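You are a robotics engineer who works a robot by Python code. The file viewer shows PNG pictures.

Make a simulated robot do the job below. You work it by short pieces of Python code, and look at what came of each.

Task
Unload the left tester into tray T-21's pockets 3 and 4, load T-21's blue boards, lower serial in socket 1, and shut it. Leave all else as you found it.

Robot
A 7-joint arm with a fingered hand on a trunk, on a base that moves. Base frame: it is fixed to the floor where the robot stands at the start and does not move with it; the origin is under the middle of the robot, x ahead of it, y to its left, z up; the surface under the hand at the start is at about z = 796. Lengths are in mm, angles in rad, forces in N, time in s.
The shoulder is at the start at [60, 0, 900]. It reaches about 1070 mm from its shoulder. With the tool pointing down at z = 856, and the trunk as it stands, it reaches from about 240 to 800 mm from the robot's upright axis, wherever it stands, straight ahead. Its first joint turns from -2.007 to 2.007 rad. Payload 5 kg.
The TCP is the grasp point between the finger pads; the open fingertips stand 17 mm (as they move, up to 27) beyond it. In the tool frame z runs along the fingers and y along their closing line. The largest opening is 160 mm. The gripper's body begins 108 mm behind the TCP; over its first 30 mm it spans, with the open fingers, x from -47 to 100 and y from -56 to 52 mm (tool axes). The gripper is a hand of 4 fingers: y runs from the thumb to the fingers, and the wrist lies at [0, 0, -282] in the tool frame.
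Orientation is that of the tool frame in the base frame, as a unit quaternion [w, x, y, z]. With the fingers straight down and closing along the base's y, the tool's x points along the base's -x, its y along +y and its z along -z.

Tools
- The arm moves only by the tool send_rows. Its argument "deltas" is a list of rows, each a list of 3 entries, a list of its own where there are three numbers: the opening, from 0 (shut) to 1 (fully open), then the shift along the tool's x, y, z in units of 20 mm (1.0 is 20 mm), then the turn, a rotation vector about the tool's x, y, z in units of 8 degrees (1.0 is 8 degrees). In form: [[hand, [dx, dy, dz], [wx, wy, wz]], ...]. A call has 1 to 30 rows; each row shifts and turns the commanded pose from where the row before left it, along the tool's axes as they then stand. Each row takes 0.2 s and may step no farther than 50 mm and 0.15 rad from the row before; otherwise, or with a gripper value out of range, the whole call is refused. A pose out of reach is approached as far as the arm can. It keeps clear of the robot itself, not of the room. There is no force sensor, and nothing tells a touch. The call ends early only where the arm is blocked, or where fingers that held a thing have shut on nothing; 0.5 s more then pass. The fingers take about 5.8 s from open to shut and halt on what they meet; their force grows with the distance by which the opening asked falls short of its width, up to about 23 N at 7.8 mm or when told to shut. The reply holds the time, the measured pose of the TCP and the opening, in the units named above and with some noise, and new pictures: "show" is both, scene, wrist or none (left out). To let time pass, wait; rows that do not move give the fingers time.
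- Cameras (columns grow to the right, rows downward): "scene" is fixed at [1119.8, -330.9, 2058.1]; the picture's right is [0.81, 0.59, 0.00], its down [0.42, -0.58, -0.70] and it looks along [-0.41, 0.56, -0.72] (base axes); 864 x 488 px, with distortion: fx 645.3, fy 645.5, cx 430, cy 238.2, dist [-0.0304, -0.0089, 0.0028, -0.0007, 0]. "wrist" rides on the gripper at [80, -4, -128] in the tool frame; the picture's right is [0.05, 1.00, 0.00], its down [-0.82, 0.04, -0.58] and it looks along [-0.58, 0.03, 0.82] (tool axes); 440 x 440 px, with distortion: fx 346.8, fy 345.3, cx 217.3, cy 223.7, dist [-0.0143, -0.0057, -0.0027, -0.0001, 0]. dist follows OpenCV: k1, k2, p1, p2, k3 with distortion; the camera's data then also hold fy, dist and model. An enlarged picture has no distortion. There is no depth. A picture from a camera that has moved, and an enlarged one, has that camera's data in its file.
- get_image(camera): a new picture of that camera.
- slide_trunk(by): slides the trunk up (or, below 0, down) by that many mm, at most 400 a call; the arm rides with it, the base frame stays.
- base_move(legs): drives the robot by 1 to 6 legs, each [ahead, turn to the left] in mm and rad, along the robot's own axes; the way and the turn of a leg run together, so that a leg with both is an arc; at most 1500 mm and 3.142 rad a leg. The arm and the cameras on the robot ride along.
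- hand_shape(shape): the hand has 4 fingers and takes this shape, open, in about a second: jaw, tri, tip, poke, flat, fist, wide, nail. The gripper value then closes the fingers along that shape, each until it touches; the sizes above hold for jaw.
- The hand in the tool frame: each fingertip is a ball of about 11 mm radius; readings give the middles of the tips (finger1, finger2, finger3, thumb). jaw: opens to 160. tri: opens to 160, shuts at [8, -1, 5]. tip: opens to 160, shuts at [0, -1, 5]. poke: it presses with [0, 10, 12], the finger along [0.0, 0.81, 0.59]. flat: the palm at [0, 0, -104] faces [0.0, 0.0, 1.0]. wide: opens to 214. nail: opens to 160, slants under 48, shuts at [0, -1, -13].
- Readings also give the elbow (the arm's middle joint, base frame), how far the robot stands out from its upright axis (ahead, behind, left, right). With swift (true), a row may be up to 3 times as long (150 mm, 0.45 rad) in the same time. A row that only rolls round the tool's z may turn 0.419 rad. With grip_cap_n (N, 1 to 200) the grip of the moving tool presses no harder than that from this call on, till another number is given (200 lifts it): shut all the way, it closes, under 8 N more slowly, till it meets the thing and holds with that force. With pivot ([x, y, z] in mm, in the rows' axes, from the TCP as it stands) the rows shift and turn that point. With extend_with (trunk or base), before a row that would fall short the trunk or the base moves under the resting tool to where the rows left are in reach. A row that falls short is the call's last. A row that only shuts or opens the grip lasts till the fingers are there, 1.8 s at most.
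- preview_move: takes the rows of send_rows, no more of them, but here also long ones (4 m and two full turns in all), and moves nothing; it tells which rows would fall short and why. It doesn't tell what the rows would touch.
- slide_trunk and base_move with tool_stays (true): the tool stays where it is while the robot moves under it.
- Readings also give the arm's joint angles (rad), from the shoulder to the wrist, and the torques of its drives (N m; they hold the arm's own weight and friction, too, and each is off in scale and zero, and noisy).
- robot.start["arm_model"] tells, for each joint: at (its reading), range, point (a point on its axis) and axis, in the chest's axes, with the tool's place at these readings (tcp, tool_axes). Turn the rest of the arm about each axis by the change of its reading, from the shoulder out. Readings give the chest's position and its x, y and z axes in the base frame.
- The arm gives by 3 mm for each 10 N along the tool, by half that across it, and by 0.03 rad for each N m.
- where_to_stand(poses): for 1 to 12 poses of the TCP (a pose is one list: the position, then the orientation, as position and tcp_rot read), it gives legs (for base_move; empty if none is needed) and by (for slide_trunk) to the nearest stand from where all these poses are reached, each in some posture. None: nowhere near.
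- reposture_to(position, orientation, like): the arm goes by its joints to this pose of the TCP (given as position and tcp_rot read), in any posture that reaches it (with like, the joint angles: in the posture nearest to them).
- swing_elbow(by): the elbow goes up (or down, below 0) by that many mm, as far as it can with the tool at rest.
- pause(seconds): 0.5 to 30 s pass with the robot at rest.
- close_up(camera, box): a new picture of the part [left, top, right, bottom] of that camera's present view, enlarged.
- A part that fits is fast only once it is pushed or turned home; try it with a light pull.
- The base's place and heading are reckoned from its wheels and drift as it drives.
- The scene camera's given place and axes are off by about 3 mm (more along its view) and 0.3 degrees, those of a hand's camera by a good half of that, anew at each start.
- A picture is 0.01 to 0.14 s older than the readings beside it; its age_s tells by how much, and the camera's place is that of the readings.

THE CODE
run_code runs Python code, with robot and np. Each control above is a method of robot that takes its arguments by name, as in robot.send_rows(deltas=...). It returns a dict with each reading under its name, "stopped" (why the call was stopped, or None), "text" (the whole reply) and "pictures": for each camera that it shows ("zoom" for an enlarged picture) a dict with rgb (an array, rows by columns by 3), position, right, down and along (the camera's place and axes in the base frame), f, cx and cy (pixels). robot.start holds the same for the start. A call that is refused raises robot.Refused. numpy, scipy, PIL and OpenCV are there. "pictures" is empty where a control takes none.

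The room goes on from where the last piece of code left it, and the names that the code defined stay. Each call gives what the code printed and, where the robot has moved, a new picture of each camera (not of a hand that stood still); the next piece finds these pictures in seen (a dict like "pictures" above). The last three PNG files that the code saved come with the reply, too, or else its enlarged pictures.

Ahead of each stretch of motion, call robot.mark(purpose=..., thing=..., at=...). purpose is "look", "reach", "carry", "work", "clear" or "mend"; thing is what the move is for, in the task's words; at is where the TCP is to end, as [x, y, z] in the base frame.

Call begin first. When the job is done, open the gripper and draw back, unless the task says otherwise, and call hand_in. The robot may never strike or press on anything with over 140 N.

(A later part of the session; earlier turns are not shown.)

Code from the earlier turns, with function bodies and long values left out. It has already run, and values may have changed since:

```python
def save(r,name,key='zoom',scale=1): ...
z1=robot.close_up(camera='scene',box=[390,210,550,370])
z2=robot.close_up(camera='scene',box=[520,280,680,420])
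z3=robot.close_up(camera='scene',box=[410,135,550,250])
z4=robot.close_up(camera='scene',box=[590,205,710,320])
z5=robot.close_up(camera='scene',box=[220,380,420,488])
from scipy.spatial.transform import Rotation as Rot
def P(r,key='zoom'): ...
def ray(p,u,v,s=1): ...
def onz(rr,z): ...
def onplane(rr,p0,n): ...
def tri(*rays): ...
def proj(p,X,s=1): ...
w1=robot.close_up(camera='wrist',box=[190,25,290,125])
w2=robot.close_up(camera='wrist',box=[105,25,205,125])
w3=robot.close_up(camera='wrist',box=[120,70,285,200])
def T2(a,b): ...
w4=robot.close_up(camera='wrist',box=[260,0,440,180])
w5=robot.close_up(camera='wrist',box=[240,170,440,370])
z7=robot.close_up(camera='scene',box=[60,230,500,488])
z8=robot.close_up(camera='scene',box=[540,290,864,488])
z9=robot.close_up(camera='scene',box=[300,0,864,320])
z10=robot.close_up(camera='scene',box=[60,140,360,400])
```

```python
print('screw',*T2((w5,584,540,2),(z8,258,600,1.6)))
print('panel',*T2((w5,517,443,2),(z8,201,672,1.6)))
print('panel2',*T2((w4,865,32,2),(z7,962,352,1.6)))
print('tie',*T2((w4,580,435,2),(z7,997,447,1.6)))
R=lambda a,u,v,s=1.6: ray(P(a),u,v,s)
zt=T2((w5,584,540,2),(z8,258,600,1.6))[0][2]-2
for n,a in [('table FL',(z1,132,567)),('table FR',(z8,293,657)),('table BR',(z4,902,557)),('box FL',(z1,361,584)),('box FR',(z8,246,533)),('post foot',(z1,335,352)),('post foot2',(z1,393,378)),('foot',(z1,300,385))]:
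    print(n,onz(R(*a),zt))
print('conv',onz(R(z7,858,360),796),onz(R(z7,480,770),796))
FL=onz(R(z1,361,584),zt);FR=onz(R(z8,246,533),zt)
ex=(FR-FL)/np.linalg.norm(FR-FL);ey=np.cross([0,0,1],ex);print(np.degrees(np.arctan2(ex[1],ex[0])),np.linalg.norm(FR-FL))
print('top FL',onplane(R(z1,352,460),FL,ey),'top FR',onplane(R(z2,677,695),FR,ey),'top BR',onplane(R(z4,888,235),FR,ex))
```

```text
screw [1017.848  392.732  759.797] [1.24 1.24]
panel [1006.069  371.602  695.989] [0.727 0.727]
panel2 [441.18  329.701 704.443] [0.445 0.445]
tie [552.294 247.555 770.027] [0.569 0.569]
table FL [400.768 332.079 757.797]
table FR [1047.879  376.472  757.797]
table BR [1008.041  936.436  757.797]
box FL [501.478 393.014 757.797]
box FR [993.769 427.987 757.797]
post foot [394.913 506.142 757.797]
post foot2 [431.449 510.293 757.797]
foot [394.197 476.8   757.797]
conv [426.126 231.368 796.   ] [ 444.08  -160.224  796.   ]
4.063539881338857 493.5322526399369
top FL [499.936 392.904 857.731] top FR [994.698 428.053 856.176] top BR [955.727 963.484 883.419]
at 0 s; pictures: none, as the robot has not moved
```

```python
from scipy.optimize import least_squares
yaw=np.radians(3.95);ex=np.array([np.cos(yaw),np.sin(yaw),0]);ey=np.cross([0,0,1],ex);ez=np.array([0,0,1.])
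O=(FL+FR)/2;O[2]=0
def toT(X): X=np.array(X)-O; return np.array([X@ex,X@ey,X[2]])
def frT(t): return O+t[0]*ex+t[1]*ey+t[2]*ez
def sym(a,b):
    def f(p):
        return np.r_[np.cross(frT([-p[0],p[1],p[2]])-a[0],a[1]),np.cross(frT(p)-b[0],b[1])]
    s=least_squares(f,[100,200,1000]);return s.x,frT([0,*s.x[1:]]),np.abs(s.fun).max()
print('rear screws',*sym(R(z3,855,279),R(z4,618,168)))
print('mid screws',*sym(R(z3,651,553),R(z4,443,487)))
print('handle feet',*sym(R(z1,795,246),R(z1,1102,386)))
print('hinge plate top',*sym(R(z3,785,196),R(z4,768,170)))
print('lid rear corner',*sym(R(z3,835,210),R(z4,711,139)))
print('plate screws',*sym(R(z1,510,423),R(z2,607,514)))
print('front lid low screws',*sym(R(z1,531,361),R(z1,1216,692)))
print('bar ends',*sym(R(z1,425,198),R(z1,1290,600)))
for xx in (215,220,225,230,235): print('hinge',toT(onplane(R(z4,765,314),frT([xx,0,0]),ex)))
print('handle top axis',toT(onplane(R(z1,952,257),O,ex)))
print('post',toT(onz(R(z1,393,378),zt)))
pp=onz(R(z1,393,378),zt)
for n,a in [('knee',(z3,193,643)),('beam top',(z9,462,0)),('beam under',(z9,487,5)),('rear post',(z9,470,200))]:
    X=onplane(R(*a),pp,ex);print(n,X,toT(X))
for zz in (1300,1400,1500): print('monitor corner',onz(R(z9,660,280),zz),onz(R(z9,508,0),zz))
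```

```text
rear screws [ 170.694  344.868 1041.554] [ 723.867  754.55  1041.554] 0.15978298147365422
mid screws [ 170.44   197.927 1023.959] [ 733.989  607.957 1023.959] 0.39672759126335677
handle feet [  75.528  108.69  1012.226] [ 740.136  518.932 1012.226] 0.28652121337142944
hinge plate top [ 213.095  369.56  1043.44 ] [ 722.166  779.183 1043.44 ] 0.8719850770530684
lid rear corner [ 192.713  370.065 1046.028] [ 722.131  779.687 1046.028] 0.40315009206778996
plate screws [194.803  58.077 859.881] [743.623 468.44  859.881] 0.4504856219010662
front lid low screws [170.927  38.476 942.385] [744.973 448.885 942.385] 0.10827125488572165
bar ends [ 196.511   -7.787 1080.618] [ 748.16   402.732 1080.618] 0.4979300069821875
hinge [215.    531.246 827.723]
hinge [220.    469.636 886.189]
hinge [225.    408.026 944.656]
hinge [ 230.     346.416 1003.123]
hinge [ 235.     284.806 1061.59 ]
handle top axis [  -0.     105.809 1052.806]
post [-308.549  121.336  757.797]
knee [431.539 508.987 972.576] [-308.549  120.027  972.576]
beam top [ 407.031  863.918 1414.371] [-308.549  475.803 1414.371]
beam under [ 403.323  917.627 1388.273] [-308.549  529.639 1388.273]
rear post [ 403.498  915.088 1175.101] [-308.549  527.094 1175.101]
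monitor corner [ 703.462  728.36  1300.   ] [ 321.03  1106.119 1300.   ]
monitor corner [ 758.38   588.634 1400.   ] [ 426.395  916.564 1400.   ]
monitor corner [ 813.299  448.909 1500.   ] [ 531.76   727.008 1500.   ]
at 0 s; pictures: none, as the robot has not moved
```

```python
AM=robot.start['arm_model'];A_at=np.array(AM['at']);A_p=np.array(AM['point']);A_a=np.array(AM['axis']);A_a/=np.linalg.norm(A_a,axis=1)[:,None];A_r=np.array(AM['range'])
def fk(q,ch=None,cR=None,full=False):
    Rm=np.eye(3);t=np.zeros(3);pts=[]
    for i in range(7):
        pts.append(Rm@A_p[i]+t)
        Ri=Rot.from_rotvec(A_a[i]*(q[i]-A_at[i])).as_matrix()
        t=t+Rm@(A_p[i]-Ri@A_p[i]);Rm=Rm@Ri
    p=Rm@np.array(AM['tcp'])+t;Rt=Rm@np.array(AM['tool_axes']).T
    if ch is not None: p=cR@p+ch;Rt=cR@Rt;pts=[cR@x+ch for x in pts]
    return (p,Rt,np.array(pts)) if full else (p,Rt)
def Rz(d): return Rot.from_euler('z',d,degrees=True).as_matrix()
def Rx(d): return Rot.from_euler('x',d,degrees=True).as_matrix()
def Ry(d): return Rot.from_euler('y',d,degrees=True).as_matrix()
R0=np.diag([-1.,1,-1])
def ik(p,Rt,q0,ch,cR):
    def f(q):
        a,b=fk(q,ch,cR);return np.r_[a-p,300*Rot.from_matrix(b@Rt.T).as_rotvec(),1.0*(q-q0),2*q[2]]
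    s=least_squares(f,np.clip(q0,A_r[:,0]+1e-3,A_r[:,1]-1e-3),bounds=(A_r[:,0],A_r[:,1]));return s.x,np.linalg.norm(s.fun[:6])
def q2R(q): return Rot.from_quat([q[1],q[2],q[3],q[0]]).as_matrix()
def R2q(M): q=Rot.from_matrix(M).as_quat();return [float(q[3]),*map(float,q[:3])]
st={'p':np.array(robot.start['position']),'R':q2R(robot.start['tcp_rot']),'h':1.0,'last':robot.start}
def mkrows(poses,p=None,Rm=None):
    p=st['p'] if p is None else p;Rm=st['R'] if Rm is None else Rm;rows=[]
    for pp,RR,h in poses:
        rows.append([float(h),[float(x) for x in Rm.T@(pp-p)/20],[float(x) for x in np.degrees(Rot.from_matrix(Rm.T@RR).as_rotvec())/8]]);p,Rm=pp,RR
    return rows
def seg(p0,Ra,p1,Rb,h,step=35,ang=0.12,n=None):
    p0=np.array(p0,float);p1=np.array(p1,float);rv=Rot.from_matrix(Ra.T@Rb).as_rotvec()
    n=n or max(1,int(np.ceil(np.linalg.norm(p1-p0)/step)),int(np.ceil(np.linalg.norm(rv)/ang)))
    return [(p0+(p1-p0)*k/n,Ra@Rot.from_rotvec(rv*k/n).as_matrix(),h) for k in range(1,n+1)]
def rep(r):
    st['last']=r
    e=np.array(r['position'])-st['p'];er=np.degrees(Rot.from_matrix(q2R(r['tcp_rot'])@st['R'].T).as_rotvec())
    print('t',r['time_s'],'stopped',r['stopped'],'pos',r['position'],'w',r['width'],'err',e,er);print('  q',r['joint angles'],'tau',r['joint torques'],'elbow',r['elbow'],'chest',r['chest position'])
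def go(poses,show=None,**kw):
    for i in range(0,len(poses),30):
        ch=poses[i:i+30];k=dict(kw)
        if show and i+30>=len(poses): k['show']=show
        r=robot.send_rows(deltas=mkrows(ch),**k)
        st['p'],st['R'],st['h']=ch[-1];rep(r)
        if r['stopped']: print(r['text']);break
    return r
def sync(r=None):
    r=r or st['last'];st['p']=np.array(r['position']);st['R']=q2R(r['tcp_rot']);st['last']=r
# base outline
for zb in (200,250,300,350):
    pts=np.array([onz(R(z7,u,v),zb) for u,v in [(520,372),(620,393),(690,445),(718,490),(190,541),(150,610),(127,700),(128,760)]])
    print(zb,np.hypot(pts[:,0],pts[:,1]),np.degrees(np.arctan2(pts[:,1],pts[:,0])))
RT=Rz(3.95)
Rap=RT@Rx(45)@R0
pap=np.array([690,270,1200.])
for tz in (900,1100,1200):
    print(tz,ik(pap,Rap,A_at,np.array([0,0,tz]),np.eye(3)))
print(robot.preview_move(deltas=mkrows(seg(st['p'],st['R'],pap,Rap,0.6)))['text'])
```

```text
200 [325.489 315.8   302.939 294.193 335.681 332.529 325.923 321.956] [ 128.568  106.415   85.379   72.152 -162.827 -148.944 -131.809 -120.163]
250 [291.539 291.443 289.974 288.75  300.991 303.247 305.026 307.37 ] [ 125.027  101.22    79.291   65.907 -159.512 -144.562 -126.468 -114.464]
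300 [258.992 269.901 280.564 286.844 267.568 276.109 287.152 296.107] [ 120.574   95.138   72.716   59.501 -155.352 -139.282 -120.402 -108.264]
350 [228.448 251.9   275.072 288.544 235.951 251.809 272.895 288.557] [ 114.889   88.098   65.783   53.091 -150.042 -132.919 -113.619 -101.659]
900 (array([-0.083,  0.809,  0.159,  0.202, -0.176,  2.382, -2.017]), np.float64(25.464684559919235))
1100 (array([-0.069,  0.606,  0.073,  1.057,  0.204,  1.759, -2.134]), np.float64(0.01528072648323698))
1200 (array([-0.068,  0.64 ,  0.068,  1.256,  0.326,  1.544, -2.212]), np.float64(0.016485597264512517))
would fall short: row 2, 7, 9, 10 (row 2: joint 6 at its end (1 is at the shoulder); short by 12.0 mm and 0.035 rad; the last pose is in reach with the trunk moved by 200.0 mm; with extend_with the robot looks for a place from which the rows are in reach)
fingertips at the last pose, as now bent (base frame): [[656.0, 336.0, 1259.0], [686.0, 338.0, 1259.0], [716.0, 340.0, 1259.0], [695.0, 208.0, 1132.0]]
at 0 s; pictures: scene, wrist
```

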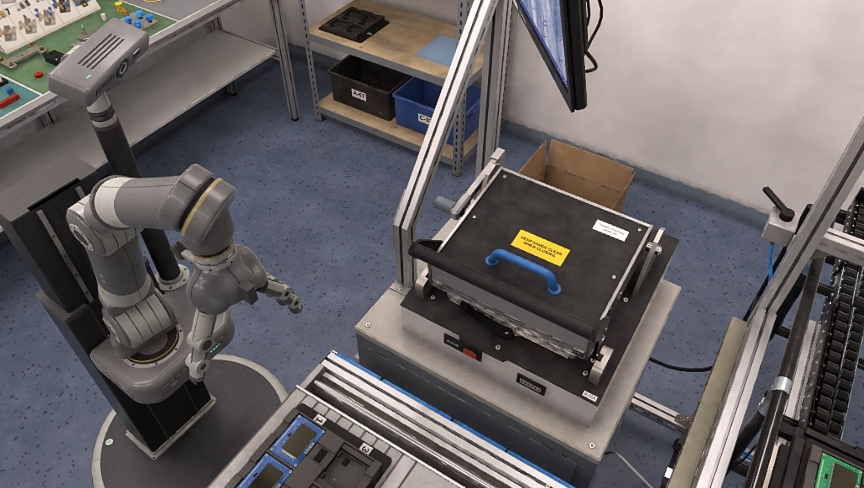

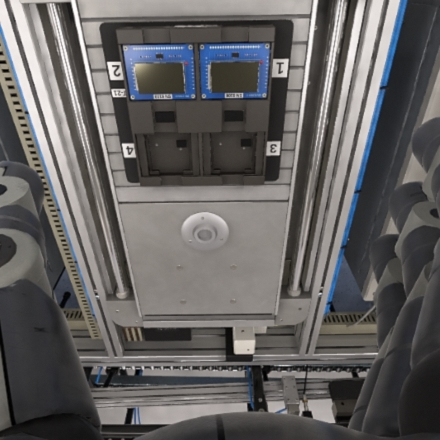

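```python
pap=np.array([600,260,1220.]);Rap=RT@Rx(45)@R0
robot.mark(purpose='reach',thing="left tester's lid handle",at=pap.tolist())
r=robot.slide_trunk(by=280,tool_stays=True);rep(r);sync(r)
path=seg(st['p'],st['R'],pap,Rap,1.0)
pv=robot.preview_move(deltas=mkrows(path));print(pv['text'])
if 'would fall short: row' not in pv['text']:
    r=go(path)
```

```text
t 4.7 stopped None pos [507.9, -8.2, 1203.8] w 159.8 err [ 0.   0.  -1.1] [0. 0. 0.]
  q [0.161, 0.056, 0.147, 1.81, -0.45, 1.518, -2.025] tau [-2.65, -15.8, 1.36, -9.9, 0.0, 0.03, -0.29] elbow [121.3, -5.7, 1560.5] chest [0.4, -0.2, 1176.5]
every row is in reach
fingertips at the last pose, as now bent (base frame): [[565.0, 325.0, 1281.0], [595.0, 327.0, 1281.0], [625.0, 329.0, 1281.0], [604.0, 198.0, 1153.0]]
t 6.9 stopped None pos [598.1, 260.6, 1220.8] w 159.8 err [-1.9  0.6  0.8] [-0.185  0.029  0.158]
  q [0.124, 0.379, 0.307, 1.574, 0.3, 1.45, -2.161] tau [-1.75, -22.01, 3.57, -9.7, 1.41, 0.62, -0.27] elbow [238.7, -11.6, 1521.9] chest [0.2, -0.4, 1176.5]
at 7 s; pictures: scene, wrist
```

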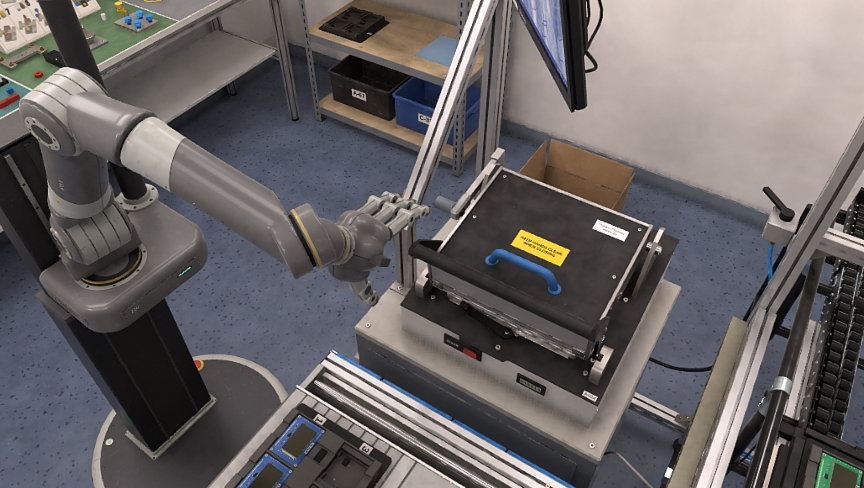

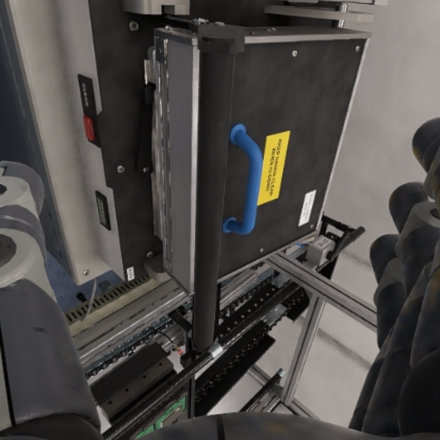

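```python
v1=robot.close_up(camera='wrist',box=[115,0,275,160]);save(v1,'a.png',scale=2.5)
v2=robot.close_up(camera='wrist',box=[240,0,390,150]);save(v2,'b.png',scale=2.5)
v3=robot.close_up(camera='wrist',box=[140,170,340,370]);save(v3,'c.png',scale=2.5)
```

```text
at 7 s; pictures: a.png, b.png, c.png
```

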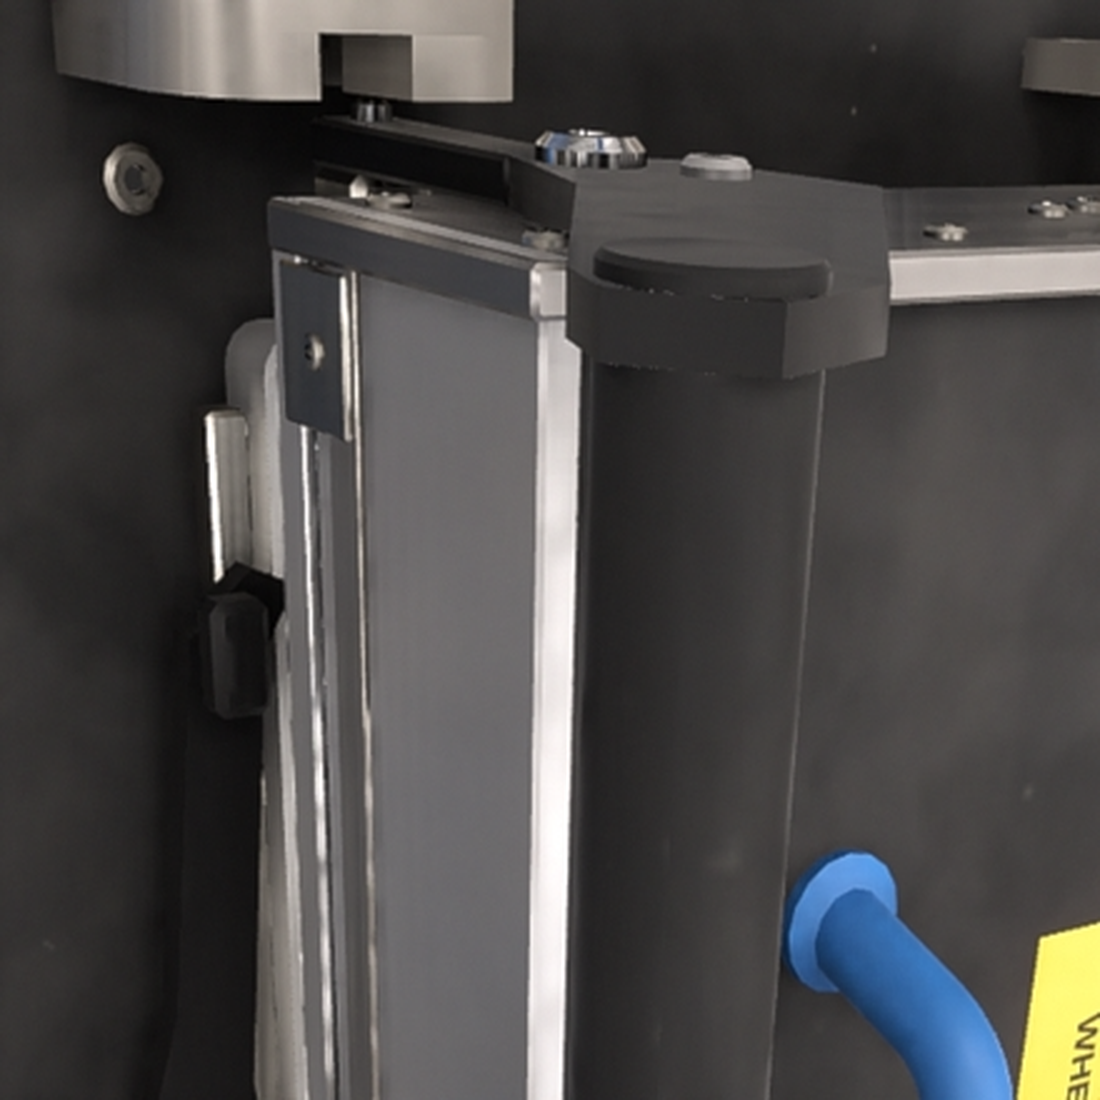

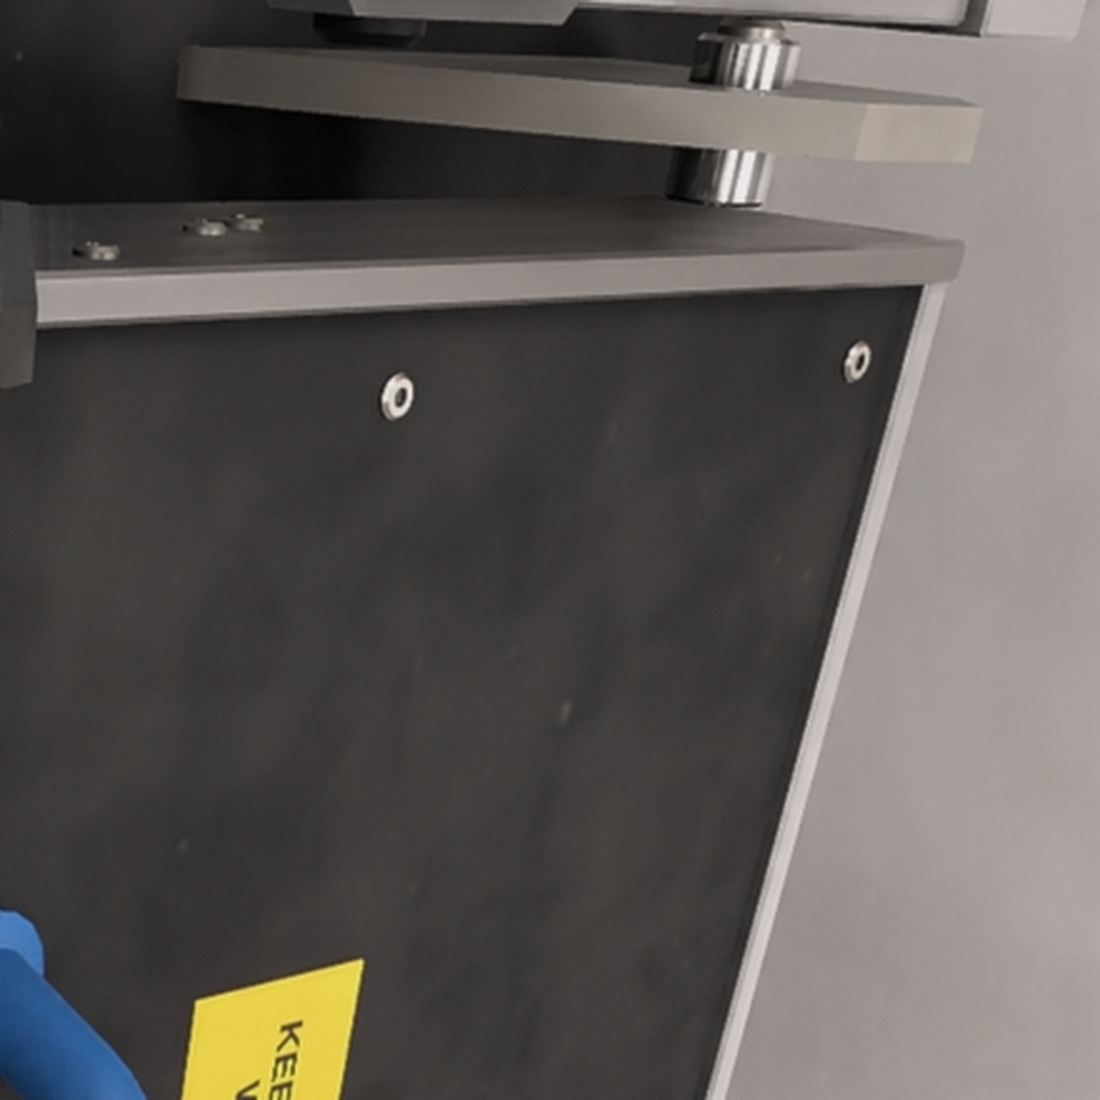

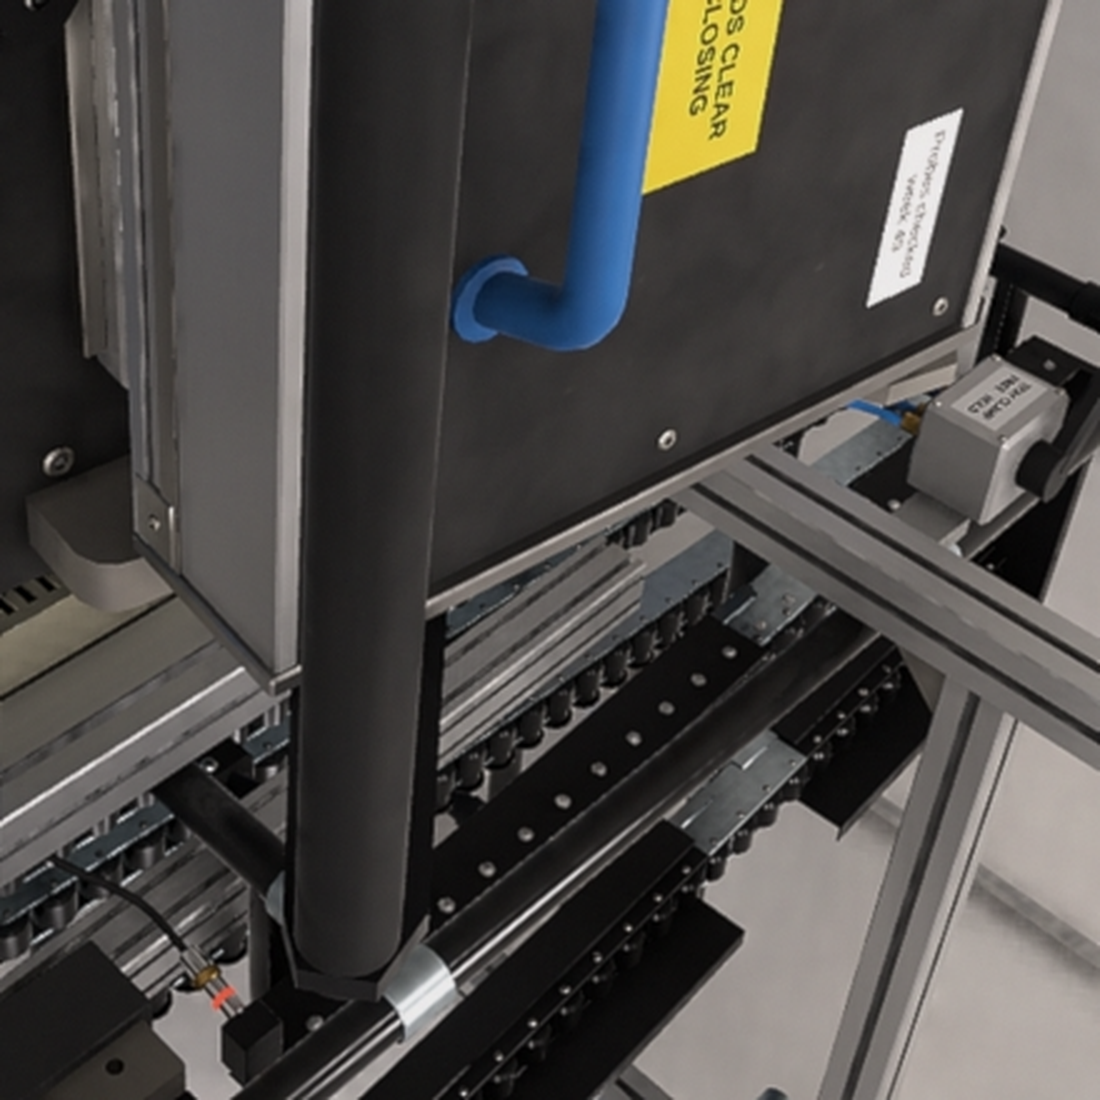

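```python
L={}
for n,a,b in [('rearL',(v2,857,360),(z3,855,279)),('midL',(v2,398,396),(z3,651,553)),('rearR',(v3,940,306),(z4,618,168)),('midR',(v3,668,439),(z4,443,487)),
 ('footL',(v1,843,922),(z1,795,246)),('footR',(v3,492,299),(z1,1102,386)),('plateL',(v1,136,179),(z1,510,422)),('plateR',(v3,59,462),(z2,607,513)),
 ('lowL',(v1,312,351),(z1,531,361)),('lowR',(v3,155,522),(z1,1216,692)),('y1',(v2,196,1000),(z1,889,168)),('y2',(v2,363,959),(z1,939,95)),('y3',(v3,755,150),(z1,1177,194)),
 ('w1',(v3,962,109),(z4,334,99)),('w2',(v3,867,306),(z4,514,247)),('w3',(v3,921,286),(z4,548,184)),('barplate',(v1,783,376),(z1,456,151)),('hp',(v2,970,163),(z3,833,200))]:
    X,e=T2((*a,2.5),(*b,1.6));L[n]=X;print(n,X,toT(X),e[0].round(1))
cx_=np.mean([toT(L[k])[0] for k in('rearL','rearR','midL','midR','footL','footR','lowL','lowR')]);print(cx_)
def sym2(a,b):
    def f(p):
        return np.r_[np.cross(frT([cx_-p[0],p[1],p[2]])-a[0],a[1]),np.cross(frT([cx_+p[0],p[1],p[2]])-b[0],b[1])]
    s=least_squares(f,[100,200,1000]);return s.x,np.abs(s.fun).max()
print('hinge',sym2(R(v2,750,25,2.5),R(z4,765,314)))
# axis-parallel lines: intersect in the (y,z) plane
def l2(rr): o,d=rr;return toT(o)[1:],np.array([d@ey,d[2]])/np.hypot(d@ey,d[2])
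def cyl(pairs,c0):
    def f(p):
        out=[]
        for rr in pairs:
            o,d=l2(rr);v=p[:2]-o;out.append(abs(v[0]*d[1]-v[1]*d[0])-p[2])
        return out
    s=least_squares(f,c0);return s.x,s.fun
print('black bar',cyl([R(v1,580,450,2.5),R(v1,818,450,2.5),R(v3,300,600,2.5),R(v3,427,600,2.5),R(z1,860,358),R(z1,820,421)],[15,1050,16]))
print('blue',cyl([R(v3,586,100,2.5),R(v3,654,100,2.5),R(z1,960,237),R(z1,940,275)],[115,1040,10]))
print('lid front top edge',toT(onplane(R(v1,535,500,2.5),L['footL'],np.cross(ex,L['rearL']-L['footL']))))
print('lever bolts',toT(onplane(R(v1,590,148,2.5),frT([cx_-211,0,0]),ex)),toT(onplane(R(z2,703,325),frT([cx_+211,0,0]),ex)),sym2(R(v1,590,136,2.5),R(z2,708,326)),sym2(R(v1,716,162,2.5),R(z2,723,273)))
```

```text
rearL [ 557.549  736.725 1045.631] [-167.151  338.543 1045.631] 1.8
midL [ 567.016  591.595 1028.657] [-167.703  193.106 1028.657] 0.8
rearR [ 895.015  763.565 1042.597] [ 171.362  342.072 1042.597] 1.0
midR [ 904.146  618.971 1024.137] [ 170.511  197.193 1024.137] 0.0
footL [ 666.273  511.265 1016.789] [ -74.216  106.129 1016.789] 0.7
footR [ 815.701  523.41  1014.268] [  75.694  107.952 1014.268] 1.1
plateL [557.025 445.803 877.991] [-187.714   48.348  877.991] 1.4
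plateR [939.571 474.249 871.763] [195.883  50.375 871.763] 0.5
lowL [576.135 435.256 946.434] [-169.376   36.51   946.434] 0.9
lowR [915.215 461.896 941.118] [170.734  39.729 941.118] 0.2
y1 [ 677.53   572.4   1021.546] [ -58.774  166.343 1021.546] 0.2
y2 [ 674.511  620.735 1027.893] [ -58.457  214.772 1027.893] 0.3
y3 [ 793.143  630.107 1027.195] [  60.539  215.949 1027.195] 0.6
w1 [ 804.183  739.964 1040.387] [  79.12   324.784 1040.387] 1.2
w2 [ 880.845  716.928 1035.676] [ 154.013  296.522 1035.676] 0.7
w3 [ 879.168  744.122 1041.604] [ 154.214  323.768 1041.604] 0.9
barplate [ 557.115  402.993 1093.005] [-190.573    5.634 1093.005] 5.2
hp [ 520.923  781.329 1036.565] [-200.618  385.564 1036.565] 0.4
1.2318745462384477
hinge (array([225.684, 358.995, 991.53 ]), np.float64(1.8231839951962208))
black bar (array([ -17.878, 1094.655,   14.213]), array([-0.685,  0.217,  0.066, -0.589,  0.371,  0.621]))
blue (array([ 103.309, 1055.792,    8.809]), array([-0.427, -0.379,  0.378,  0.429]))
lid front top edge [-156.991   34.106 1007.852]
lever bolts [-209.768    5.146 1050.333] [ 212.232   19.624 1043.739] (array([205.56 ,  67.741, 982.314]), np.float64(0.4819890190663898)) (array([203.281,  79.116, 999.898]), np.float64(0.405410080395626))
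at 7 s; pictures: none, as the robot has not moved
```

```python
H=np.array([357.,993.]);B0=np.array([-17.9,1094.7]);gx=-120
def barpos(th,H=None,B=None):
    H=globals()['H'] if H is None else H;B=B0 if B is None else B
    c,s=np.cos(np.radians(-th)),np.sin(np.radians(-th));v=B-H
    return frT([gx,H[0]+c*v[0]-s*v[1],H[1]+s*v[0]+c*v[1]])
def Rbar(pitch): return RT@Rx(90-pitch)@R0
Rg=Rbar(22);pre=barpos(0)-55*Rg[:,2]
path=seg(st['p'],st['R'],pre,Rg,0.45,step=14,ang=0.04)
arc=[(barpos(t)+5*Rg[:,2],Rbar(22-t/10),0.45) for t in range(0,85,6)]
print(robot.preview_move(deltas=mkrows(path+arc))['text'])
robot.mark(purpose='reach',thing="left tester's lid handle bar",at=barpos(0).tolist())
r=go(path)
```

```text
would fall short: row 25, 26 (row 25: the arm is stretched; short by 41.0 mm and 0.017 rad; no clear posture reaches the last pose from here; it does with the base 100.0 mm ahead and 0.0 to the left and the trunk moved by 150.0; with extend_with the robot looks for a place from which the rows are in reach)
fingertips at the last pose, as now bent (base frame): [[566.0, 849.0, 1462.0], [596.0, 851.0, 1462.0], [626.0, 853.0, 1462.0], [600.0, 807.0, 1285.0]]
t 9.5 stopped None pos [634.1, 331.6, 1118.4] w 72.0 err [ 1.446 -1.903  3.097] [ 0.055 -0.211  0.056]
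  q [0.202, 0.728, 0.449, 1.613, 0.712, 1.283, -2.522] tau [-1.54, -26.41, 6.3, -7.59, 1.29, 1.39, -0.22] elbow [340.0, -38.4, 1444.6] chest [0.6, -0.4, 1176.5]
at 9 s; pictures: scene, wrist
```

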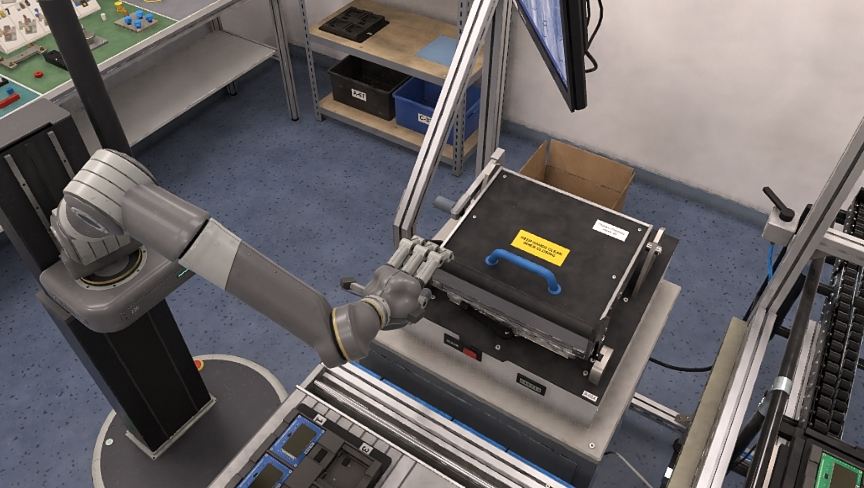

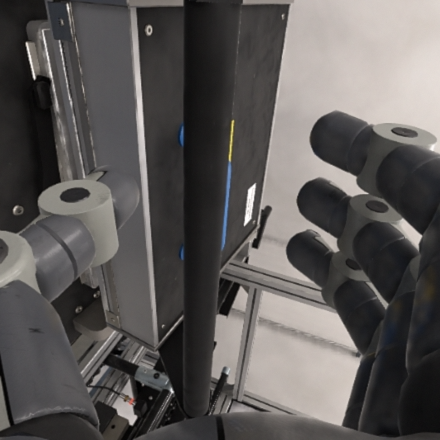

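```python
g=robot.get_image(camera='wrist');print(g.keys(),g['text']);print({a:b for a,b in P(g,'wrist').items() if a!='rgb'})
v4=robot.close_up(camera='wrist',box=[110,0,330,220]);save(v4,'a.png',scale=2.5)
print(st['last']['fingertips'])
```

```text
dict_keys(['stopped', 'text', 'taken', 'pictures']) taken
{'position': array([ 561. ,  206.8, 1160.8]), 'right': array([-0.081,  0.368,  0.926]), 'down': array([ 0.848, -0.462,  0.259]), 'along': array([ 0.523,  0.807, -0.275]), 'f': 346.8, 'cx': 217.3, 'cy': 223.7, 'fy': 345.3, 'dist': array([-0.014, -0.006, -0.003, -0.   ,  0.   ]), 'model': 'radial', 'age_s': 0.044}
[[30.0, 46.0, 6.3], [0.0, 46.0, 6.7], [-30.1, 46.5, 6.1], [0.7, -48.8, 4.3]]
at 9 s; pictures: a.png
```

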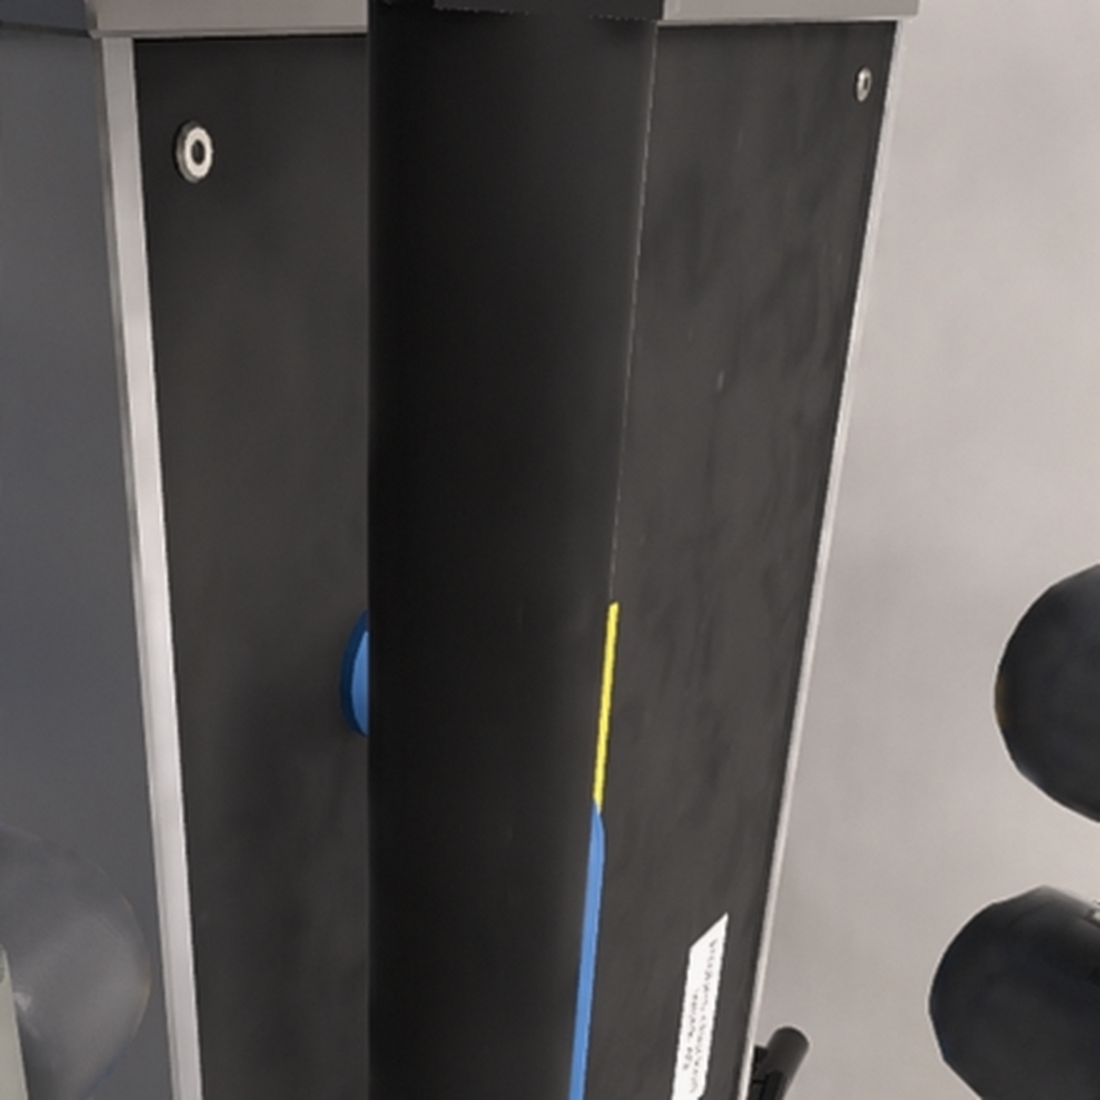

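```python
print('black bar',cyl([R(v1,580,450,2.5),R(v1,818,450,2.5),R(v4,369,400,2.5),R(v4,627,400,2.5),R(z1,860,358),R(z1,820,421)],[-15,1090,16]))
print([onz(R(z1,130,715),z) for z in (600,450,300,0)])
robot.mark(purpose='reach',thing="left tester's lid handle bar",at=barpos(0).tolist())
r=robot.base_move(legs=[[0,np.radians(97)],[300,np.radians(-35)],[15,np.radians(-32)]],tool_stays=True);rep(r);print(r['text'])
```

```text
black bar (array([ -10.95 , 1086.94 ,   14.331]), array([-0.923,  1.179, -0.408, -0.85 , -0.369,  1.373]))
[array([378.622, 335.939, 600.   ]), array([302.375, 404.539, 450.   ]), array([226.127, 473.139, 300.   ]), array([ 73.632, 610.34 ,   0.   ])]
t 34.8 stopped None pos [631.8, 327.4, 1119.3] w 72.0 err [-0.854 -6.103  3.997] [ 0.304 -0.043  0.024]
  q [1.222, 0.719, 0.319, 1.592, 0.195, 1.897, -2.936] tau [-2.43, -26.16, 5.32, -6.47, 1.38, 1.56, -0.27] elbow [336.7, 158.5, 1446.4] chest [57.3, 295.2, 1178.9]
time_s: 34.8
position: [631.8, 327.4, 1119.3]
tcp_rot: [-0.019, -0.029, 0.827, 0.561]
width: 72.0
shape: jaw
fingertips: [[30.0, 46.0, 6.3], [0.0, 46.0, 6.7], [-30.1, 46.5, 6.1], [0.7, -48.8, 4.3]]
joint angles: [1.222, 0.719, 0.319, 1.592, 0.195, 1.897, -2.936]
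joint torques: [-2.43, -26.16, 5.32, -6.47, 1.38, 1.56, -0.27]
elbow: [336.7, 158.5, 1446.4]
trunk travel left (down, up): [-788.0, 202.0]
robot x, y, heading: [62.0, 293.2, 0.548]
stands out: [561.0, 302.0, 345.0, 565.0]
chest position: [57.3, 295.2, 1178.9]
chest axes: [[0.8554, 0.518, 0.0001], [-0.518, 0.8554, 0.0], [0.0, -0.0001, 1.0]]
at 35 s; pictures: scene, wrist
```

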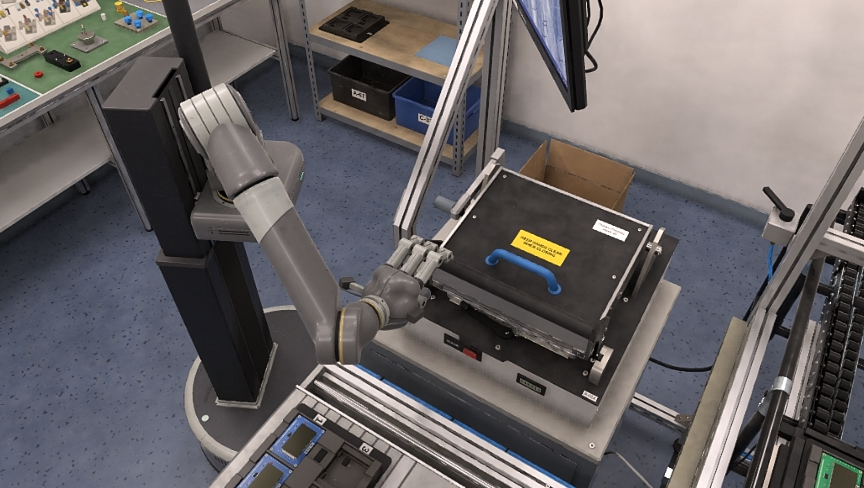

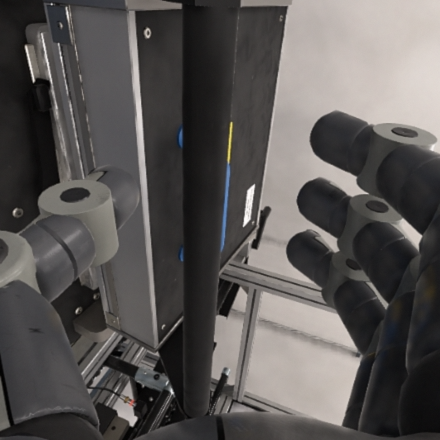

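```python
sync(r)
v5=robot.close_up(camera='wrist',box=[110,0,330,220]);save(v5,'a.png',scale=2.5)
OBS=[[(w1,677,187,2),(z5,551,265,1.6)],[(w1,107,195,2),(z5,358,491,1.6)],[(w1,650,618,2),(z5,713,369,1.6)],[(w1,123,625,2),(z5,523,602,1.6)],[(w2,749,198,2),(z5,321,533,1.6)],[(w2,772,627,2),(z5,487,645,1.6)],
[(w3,669,610,2.5),(z5,792,697,1.6)],[(w3,826,640,2.5),(z5,894,605,1.6)],[(w5,584,540,2),(z8,258,600,1.6)],
[(v2,857,360,2.5),(z3,855,279,1.6),(v4,864,84,2.5)],[(v2,398,396,2.5),(z3,651,553,1.6)],[(v3,940,306,2.5),(z4,618,168,1.6)],[(v3,668,439,2.5),(z4,443,487,1.6)],
[(v1,136,179,2.5),(z1,510,422,1.6)],[(v3,59,462,2.5),(z2,607,513,1.6)],[(v1,312,351,2.5),(z1,531,361,1.6)],[(v3,155,522,2.5),(z1,1216,692,1.6)],[(v2,196,1000,2.5),(z1,889,168,1.6)],
[(v2,363,959,2.5),(z1,939,95,1.6),(v4,618,602,2.5)],[(v3,755,150,2.5),(z1,1177,194,1.6)],[(v3,962,109,2.5),(z4,334,99,1.6),(v4,728,913,2.5)],[(v3,867,306,2.5),(z4,514,247,1.6)]]
def isscene(p): return abs(p['position'][2]-2058.1)<0.2
def camR(p):
    M=np.stack([p['right'],p['down'],p['along']],1);u,_,vt=np.linalg.svd(M);return u@vt
def adj(p,c):
    M=camR(p);q=dict(p);q['position']=np.array(p['position'])+M@c[:3];M2=M@Rot.from_rotvec(np.radians(c[3:6])).as_matrix()
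    q['right'],q['down'],q['along']=M2.T;return q
def res(c):
    out=[c[:6]/[3,3,4,.3,.3,.3],c[6:]/[1.6,1.6,2,.16,.16,.16]]
    for ob in OBS:
        rs=[ray(adj(P(a),c[:6] if isscene(P(a)) else c[6:]),u,v,s) for a,u,v,s in ob];X,_=tri(*rs)
        for o,d in rs: out.append(np.cross(X-o,d)/0.5)
    return np.concatenate(out)
s=least_squares(res,np.zeros(12));cal=s.x;print(cal,np.abs(s.fun[12:]).max()*.5)
def RC(a,u,v,s=1.6): return ray(adj(P(a),cal[:6] if isscene(P(a)) else cal[6:]),u,v,s)
for ob in OBS: X,e=tri(*[RC(*o) for o in ob]);print(X,toT(X),e)
print('black bar',cyl([RC(v1,580,450,2.5),RC(v1,818,450,2.5),RC(v4,369,400,2.5),RC(v4,627,400,2.5),RC(z1,860,358),RC(z1,820,421)],[-15,1090,16]))
print('black bar',cyl([RC(v1,580,450,2.5),RC(v1,818,450,2.5),RC(v4,369,400,2.5),RC(v4,627,400,2.5)],[-15,1090,16]))
print('hinge',sym2(RC(v2,750,25,2.5),RC(z4,765,314)))
```

```text
[-0.067  0.068  7.393 -0.055  0.218  0.156 -1.629  1.463 -1.834 -0.205  0.11   0.024] 0.5806641221033886
[498.385  57.228 822.782] [-272.982 -335.265  822.782] [0.027 0.027]
[504.059 -29.147 823.103] [-273.271 -421.825  823.103] [0.106 0.106]
[561.734  61.239 822.851] [-209.507 -335.626  822.851] [0.22 0.22]
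[567.294 -24.95  823.445] [-209.897 -421.994  823.445] [0.088 0.088]
[505.024 -44.678 823.538] [-273.379 -437.385  823.538] [0.027 0.027]
[568.231 -40.425 823.976] [-210.029 -437.497  823.976] [0.027 0.027]
[643.859   3.222 810.73 ] [-131.573 -399.164  810.73 ] [0.128 0.128]
[649.426  41.326 810.746] [-123.396 -361.533  810.746] [0.297 0.297]
[1020.316  392.318  764.05 ] [270.792 -36.924 764.05 ] [0.369 0.369]
[ 561.589  740.325 1043.448] [-162.873  341.856 1043.448] [0.346 0.393 0.599]
[ 570.171  596.466 1024.866] [-164.221  197.748 1024.866] [0.105 0.105]
[ 899.131  762.14  1043.776] [ 175.37   340.367 1043.776] [0.066 0.066]
[ 907.971  617.734 1025.297] [ 174.242  195.696 1025.297] [0.37 0.37]
[559.783 449.864 872.689] [-184.683   52.209  872.689] [0.023 0.023]
[942.834 472.921 873.459] [199.047  48.825 873.459] [0.156 0.156]
[579.012 439.228 941.543] [-166.232   40.274  941.543] [0.215 0.215]
[918.556 460.687 942.519] [173.984  38.292 942.519] [0.443 0.443]
[ 681.532  574.73  1019.753] [ -54.622  168.392 1019.753] [0.052 0.052]
[ 678.445  622.955 1026.594] [ -54.38   216.715 1026.594] [0.105 0.537 0.436]
[ 797.342  630.377 1027.197] [  64.747  215.929 1027.197] [0.077 0.077]
[ 808.469  739.568 1041.085] [  83.369  324.094 1041.085] [0.322 0.091 0.303]
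[ 884.943  715.817 1036.682] [ 158.025  295.132 1036.682] [0.192 0.192]
black bar (array([  -9.217, 1084.774,   14.506]), array([-0.243,  0.64 , -0.371, -0.541, -0.121,  0.637]))
black bar (array([  -7.897, 1084.124,   14.462]), array([ 0.33 ,  0.285, -0.323, -0.292]))
hinge (array([226.706, 354.866, 993.969]), np.float64(4.721926199219077))
at 35 s; pictures: a.png
```

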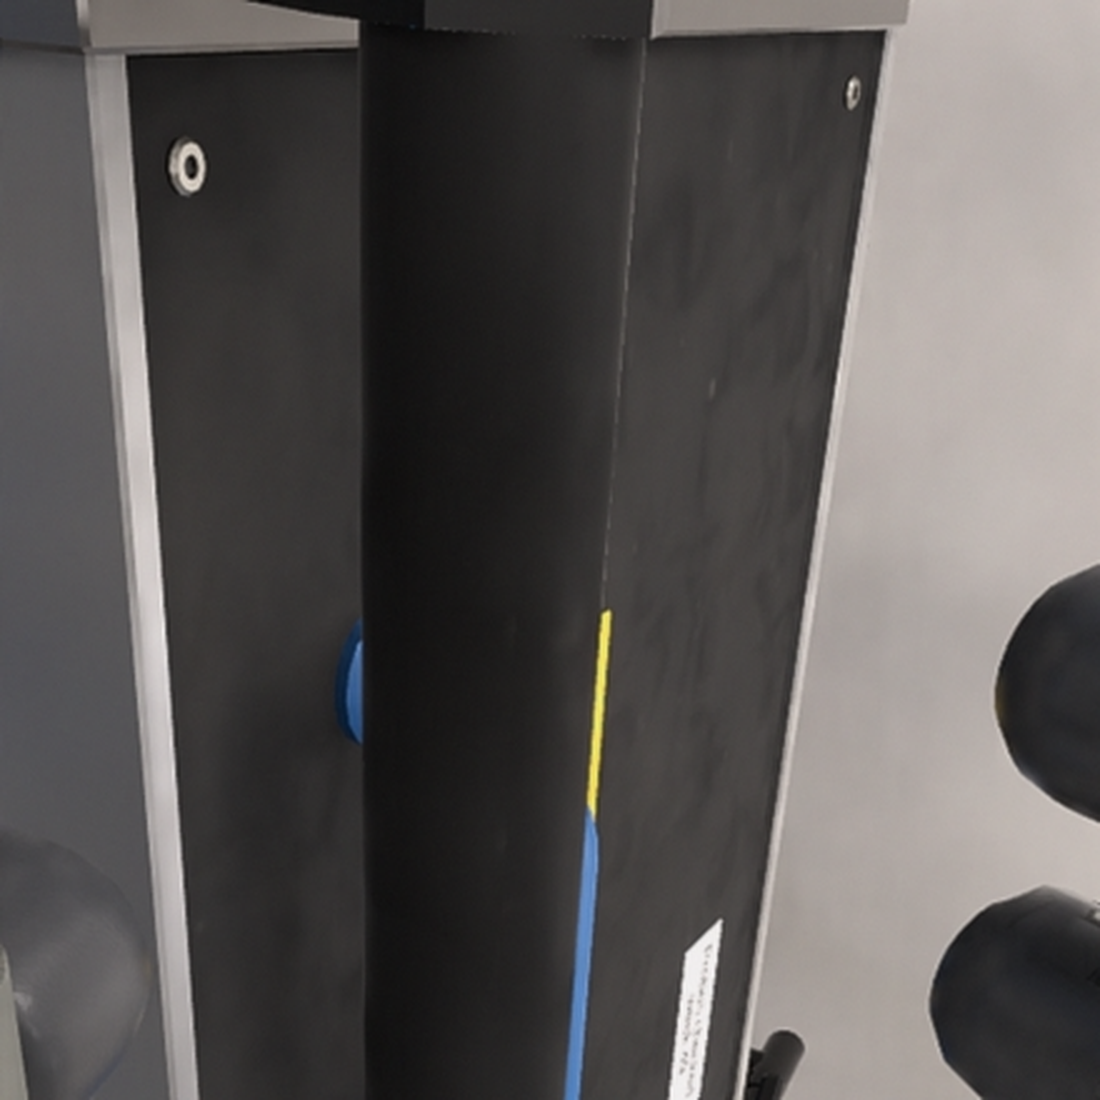

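```python
cx_=5.8;print('hinge',sym2(RC(v2,750,25,2.5),RC(z4,765,314)))
B0=np.array([-8.3,1084.4]);H=np.array([355.,994.])
RT=Rz(3.7);Rg=Rbar(22)
pg=barpos(0)+5*Rg[:,2]+1*Rg[:,1]
robot.mark(purpose='reach',thing="left tester's lid handle bar",at=pg.tolist())
r=go(seg(st['p'],st['R'],pg,Rg,0.38,step=14)+[(pg,Rg,0.1)])
print(r['fingertips'])
```

```text
hinge (array([226.846, 352.214, 995.909]), np.float64(0.738494843953756))
t 38.4 stopped None pos [627.4, 400.8, 1081.6] w 22.8 err [-0.757  1.846 -1.854] [-0.104 -0.214 -0.108]
  q [1.272, 0.752, 0.52, 1.728, 0.305, 1.581, -2.786] tau [-1.42, -26.63, 7.53, -6.84, 2.32, 2.38, -0.24] elbow [337.2, 149.3, 1438.6] chest [57.7, 295.4, 1178.5]
[[30.5, 18.9, 4.6], [-0.2, 19.0, 4.8], [-30.5, 19.0, 4.8], [0.3, -21.7, 2.9]]
at 38 s; pictures: scene, wrist
```

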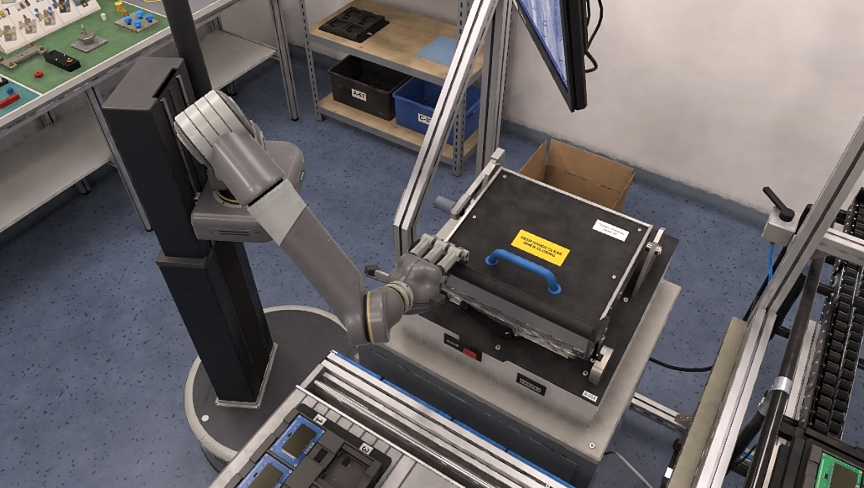

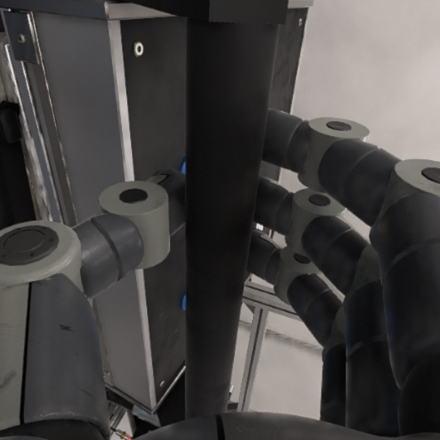

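```python
H=np.array([353.,995.5])
def lidpose(t,h=0.1):
    Rr=Rbar(22-t/12);return (barpos(t)+5*Rr[:,2]+1*Rr[:,1],Rr,h)
robot.mark(purpose='work',thing="left tester's lid",at=lidpose(70)[0].tolist())
r=go([lidpose(t) for t in (0.5,1.2,2,3,4,5)]);print(r['fingertips'])
```

```text
t 40.1 stopped None pos [627.3, 410.2, 1114.5] w 22.0 err [-0.228  2.138 -0.142] [-0.276  0.086 -0.171]
  q [1.274, 0.693, 0.541, 1.735, 0.316, 1.613, -2.752] tau [-0.74, -25.22, 7.24, -7.01, 2.08, 2.79, -0.17] elbow [326.6, 157.2, 1455.8] chest [58.7, 297.1, 1178.8]
[[30.5, 18.9, 4.6], [-0.2, 19.0, 4.8], [-30.5, 19.0, 4.8], [0.3, -21.7, 2.9]]
at 40 s; pictures: scene, wrist
```

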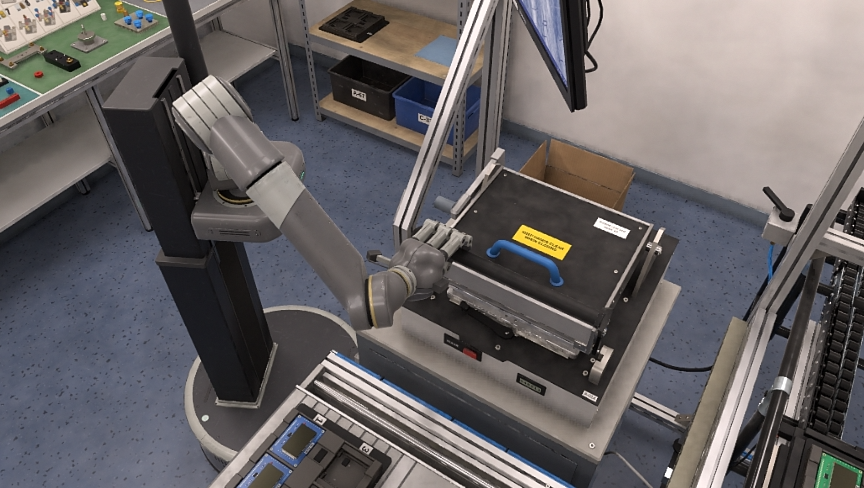

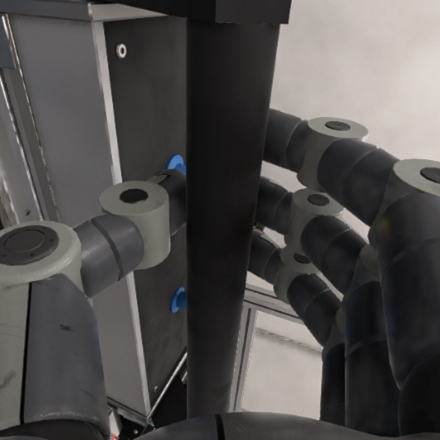

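```python
r=go([lidpose(t) for t in np.arange(7.5,55.1,2.5)]);print(r['fingertips'])
```

```text
t 45.2 stopped None pos [613.9, 625.2, 1341.8] w 17.7 err [ 1.376 -0.164 -0.108] [-0.239 -0.084  0.082]
  q [1.045, 0.339, 0.689, 1.684, 0.656, 1.546, -2.339] tau [-2.8, -19.52, 6.09, -11.5, 2.84, 2.61, -0.21] elbow [259.2, 272.0, 1532.3] chest [58.8, 297.0, 1178.8]
[[29.3, 18.4, 6.2], [-0.2, 17.9, 4.9], [-30.3, 17.3, 4.7], [-0.2, -23.2, 5.4]]
at 45 s; pictures: scene, wrist
```

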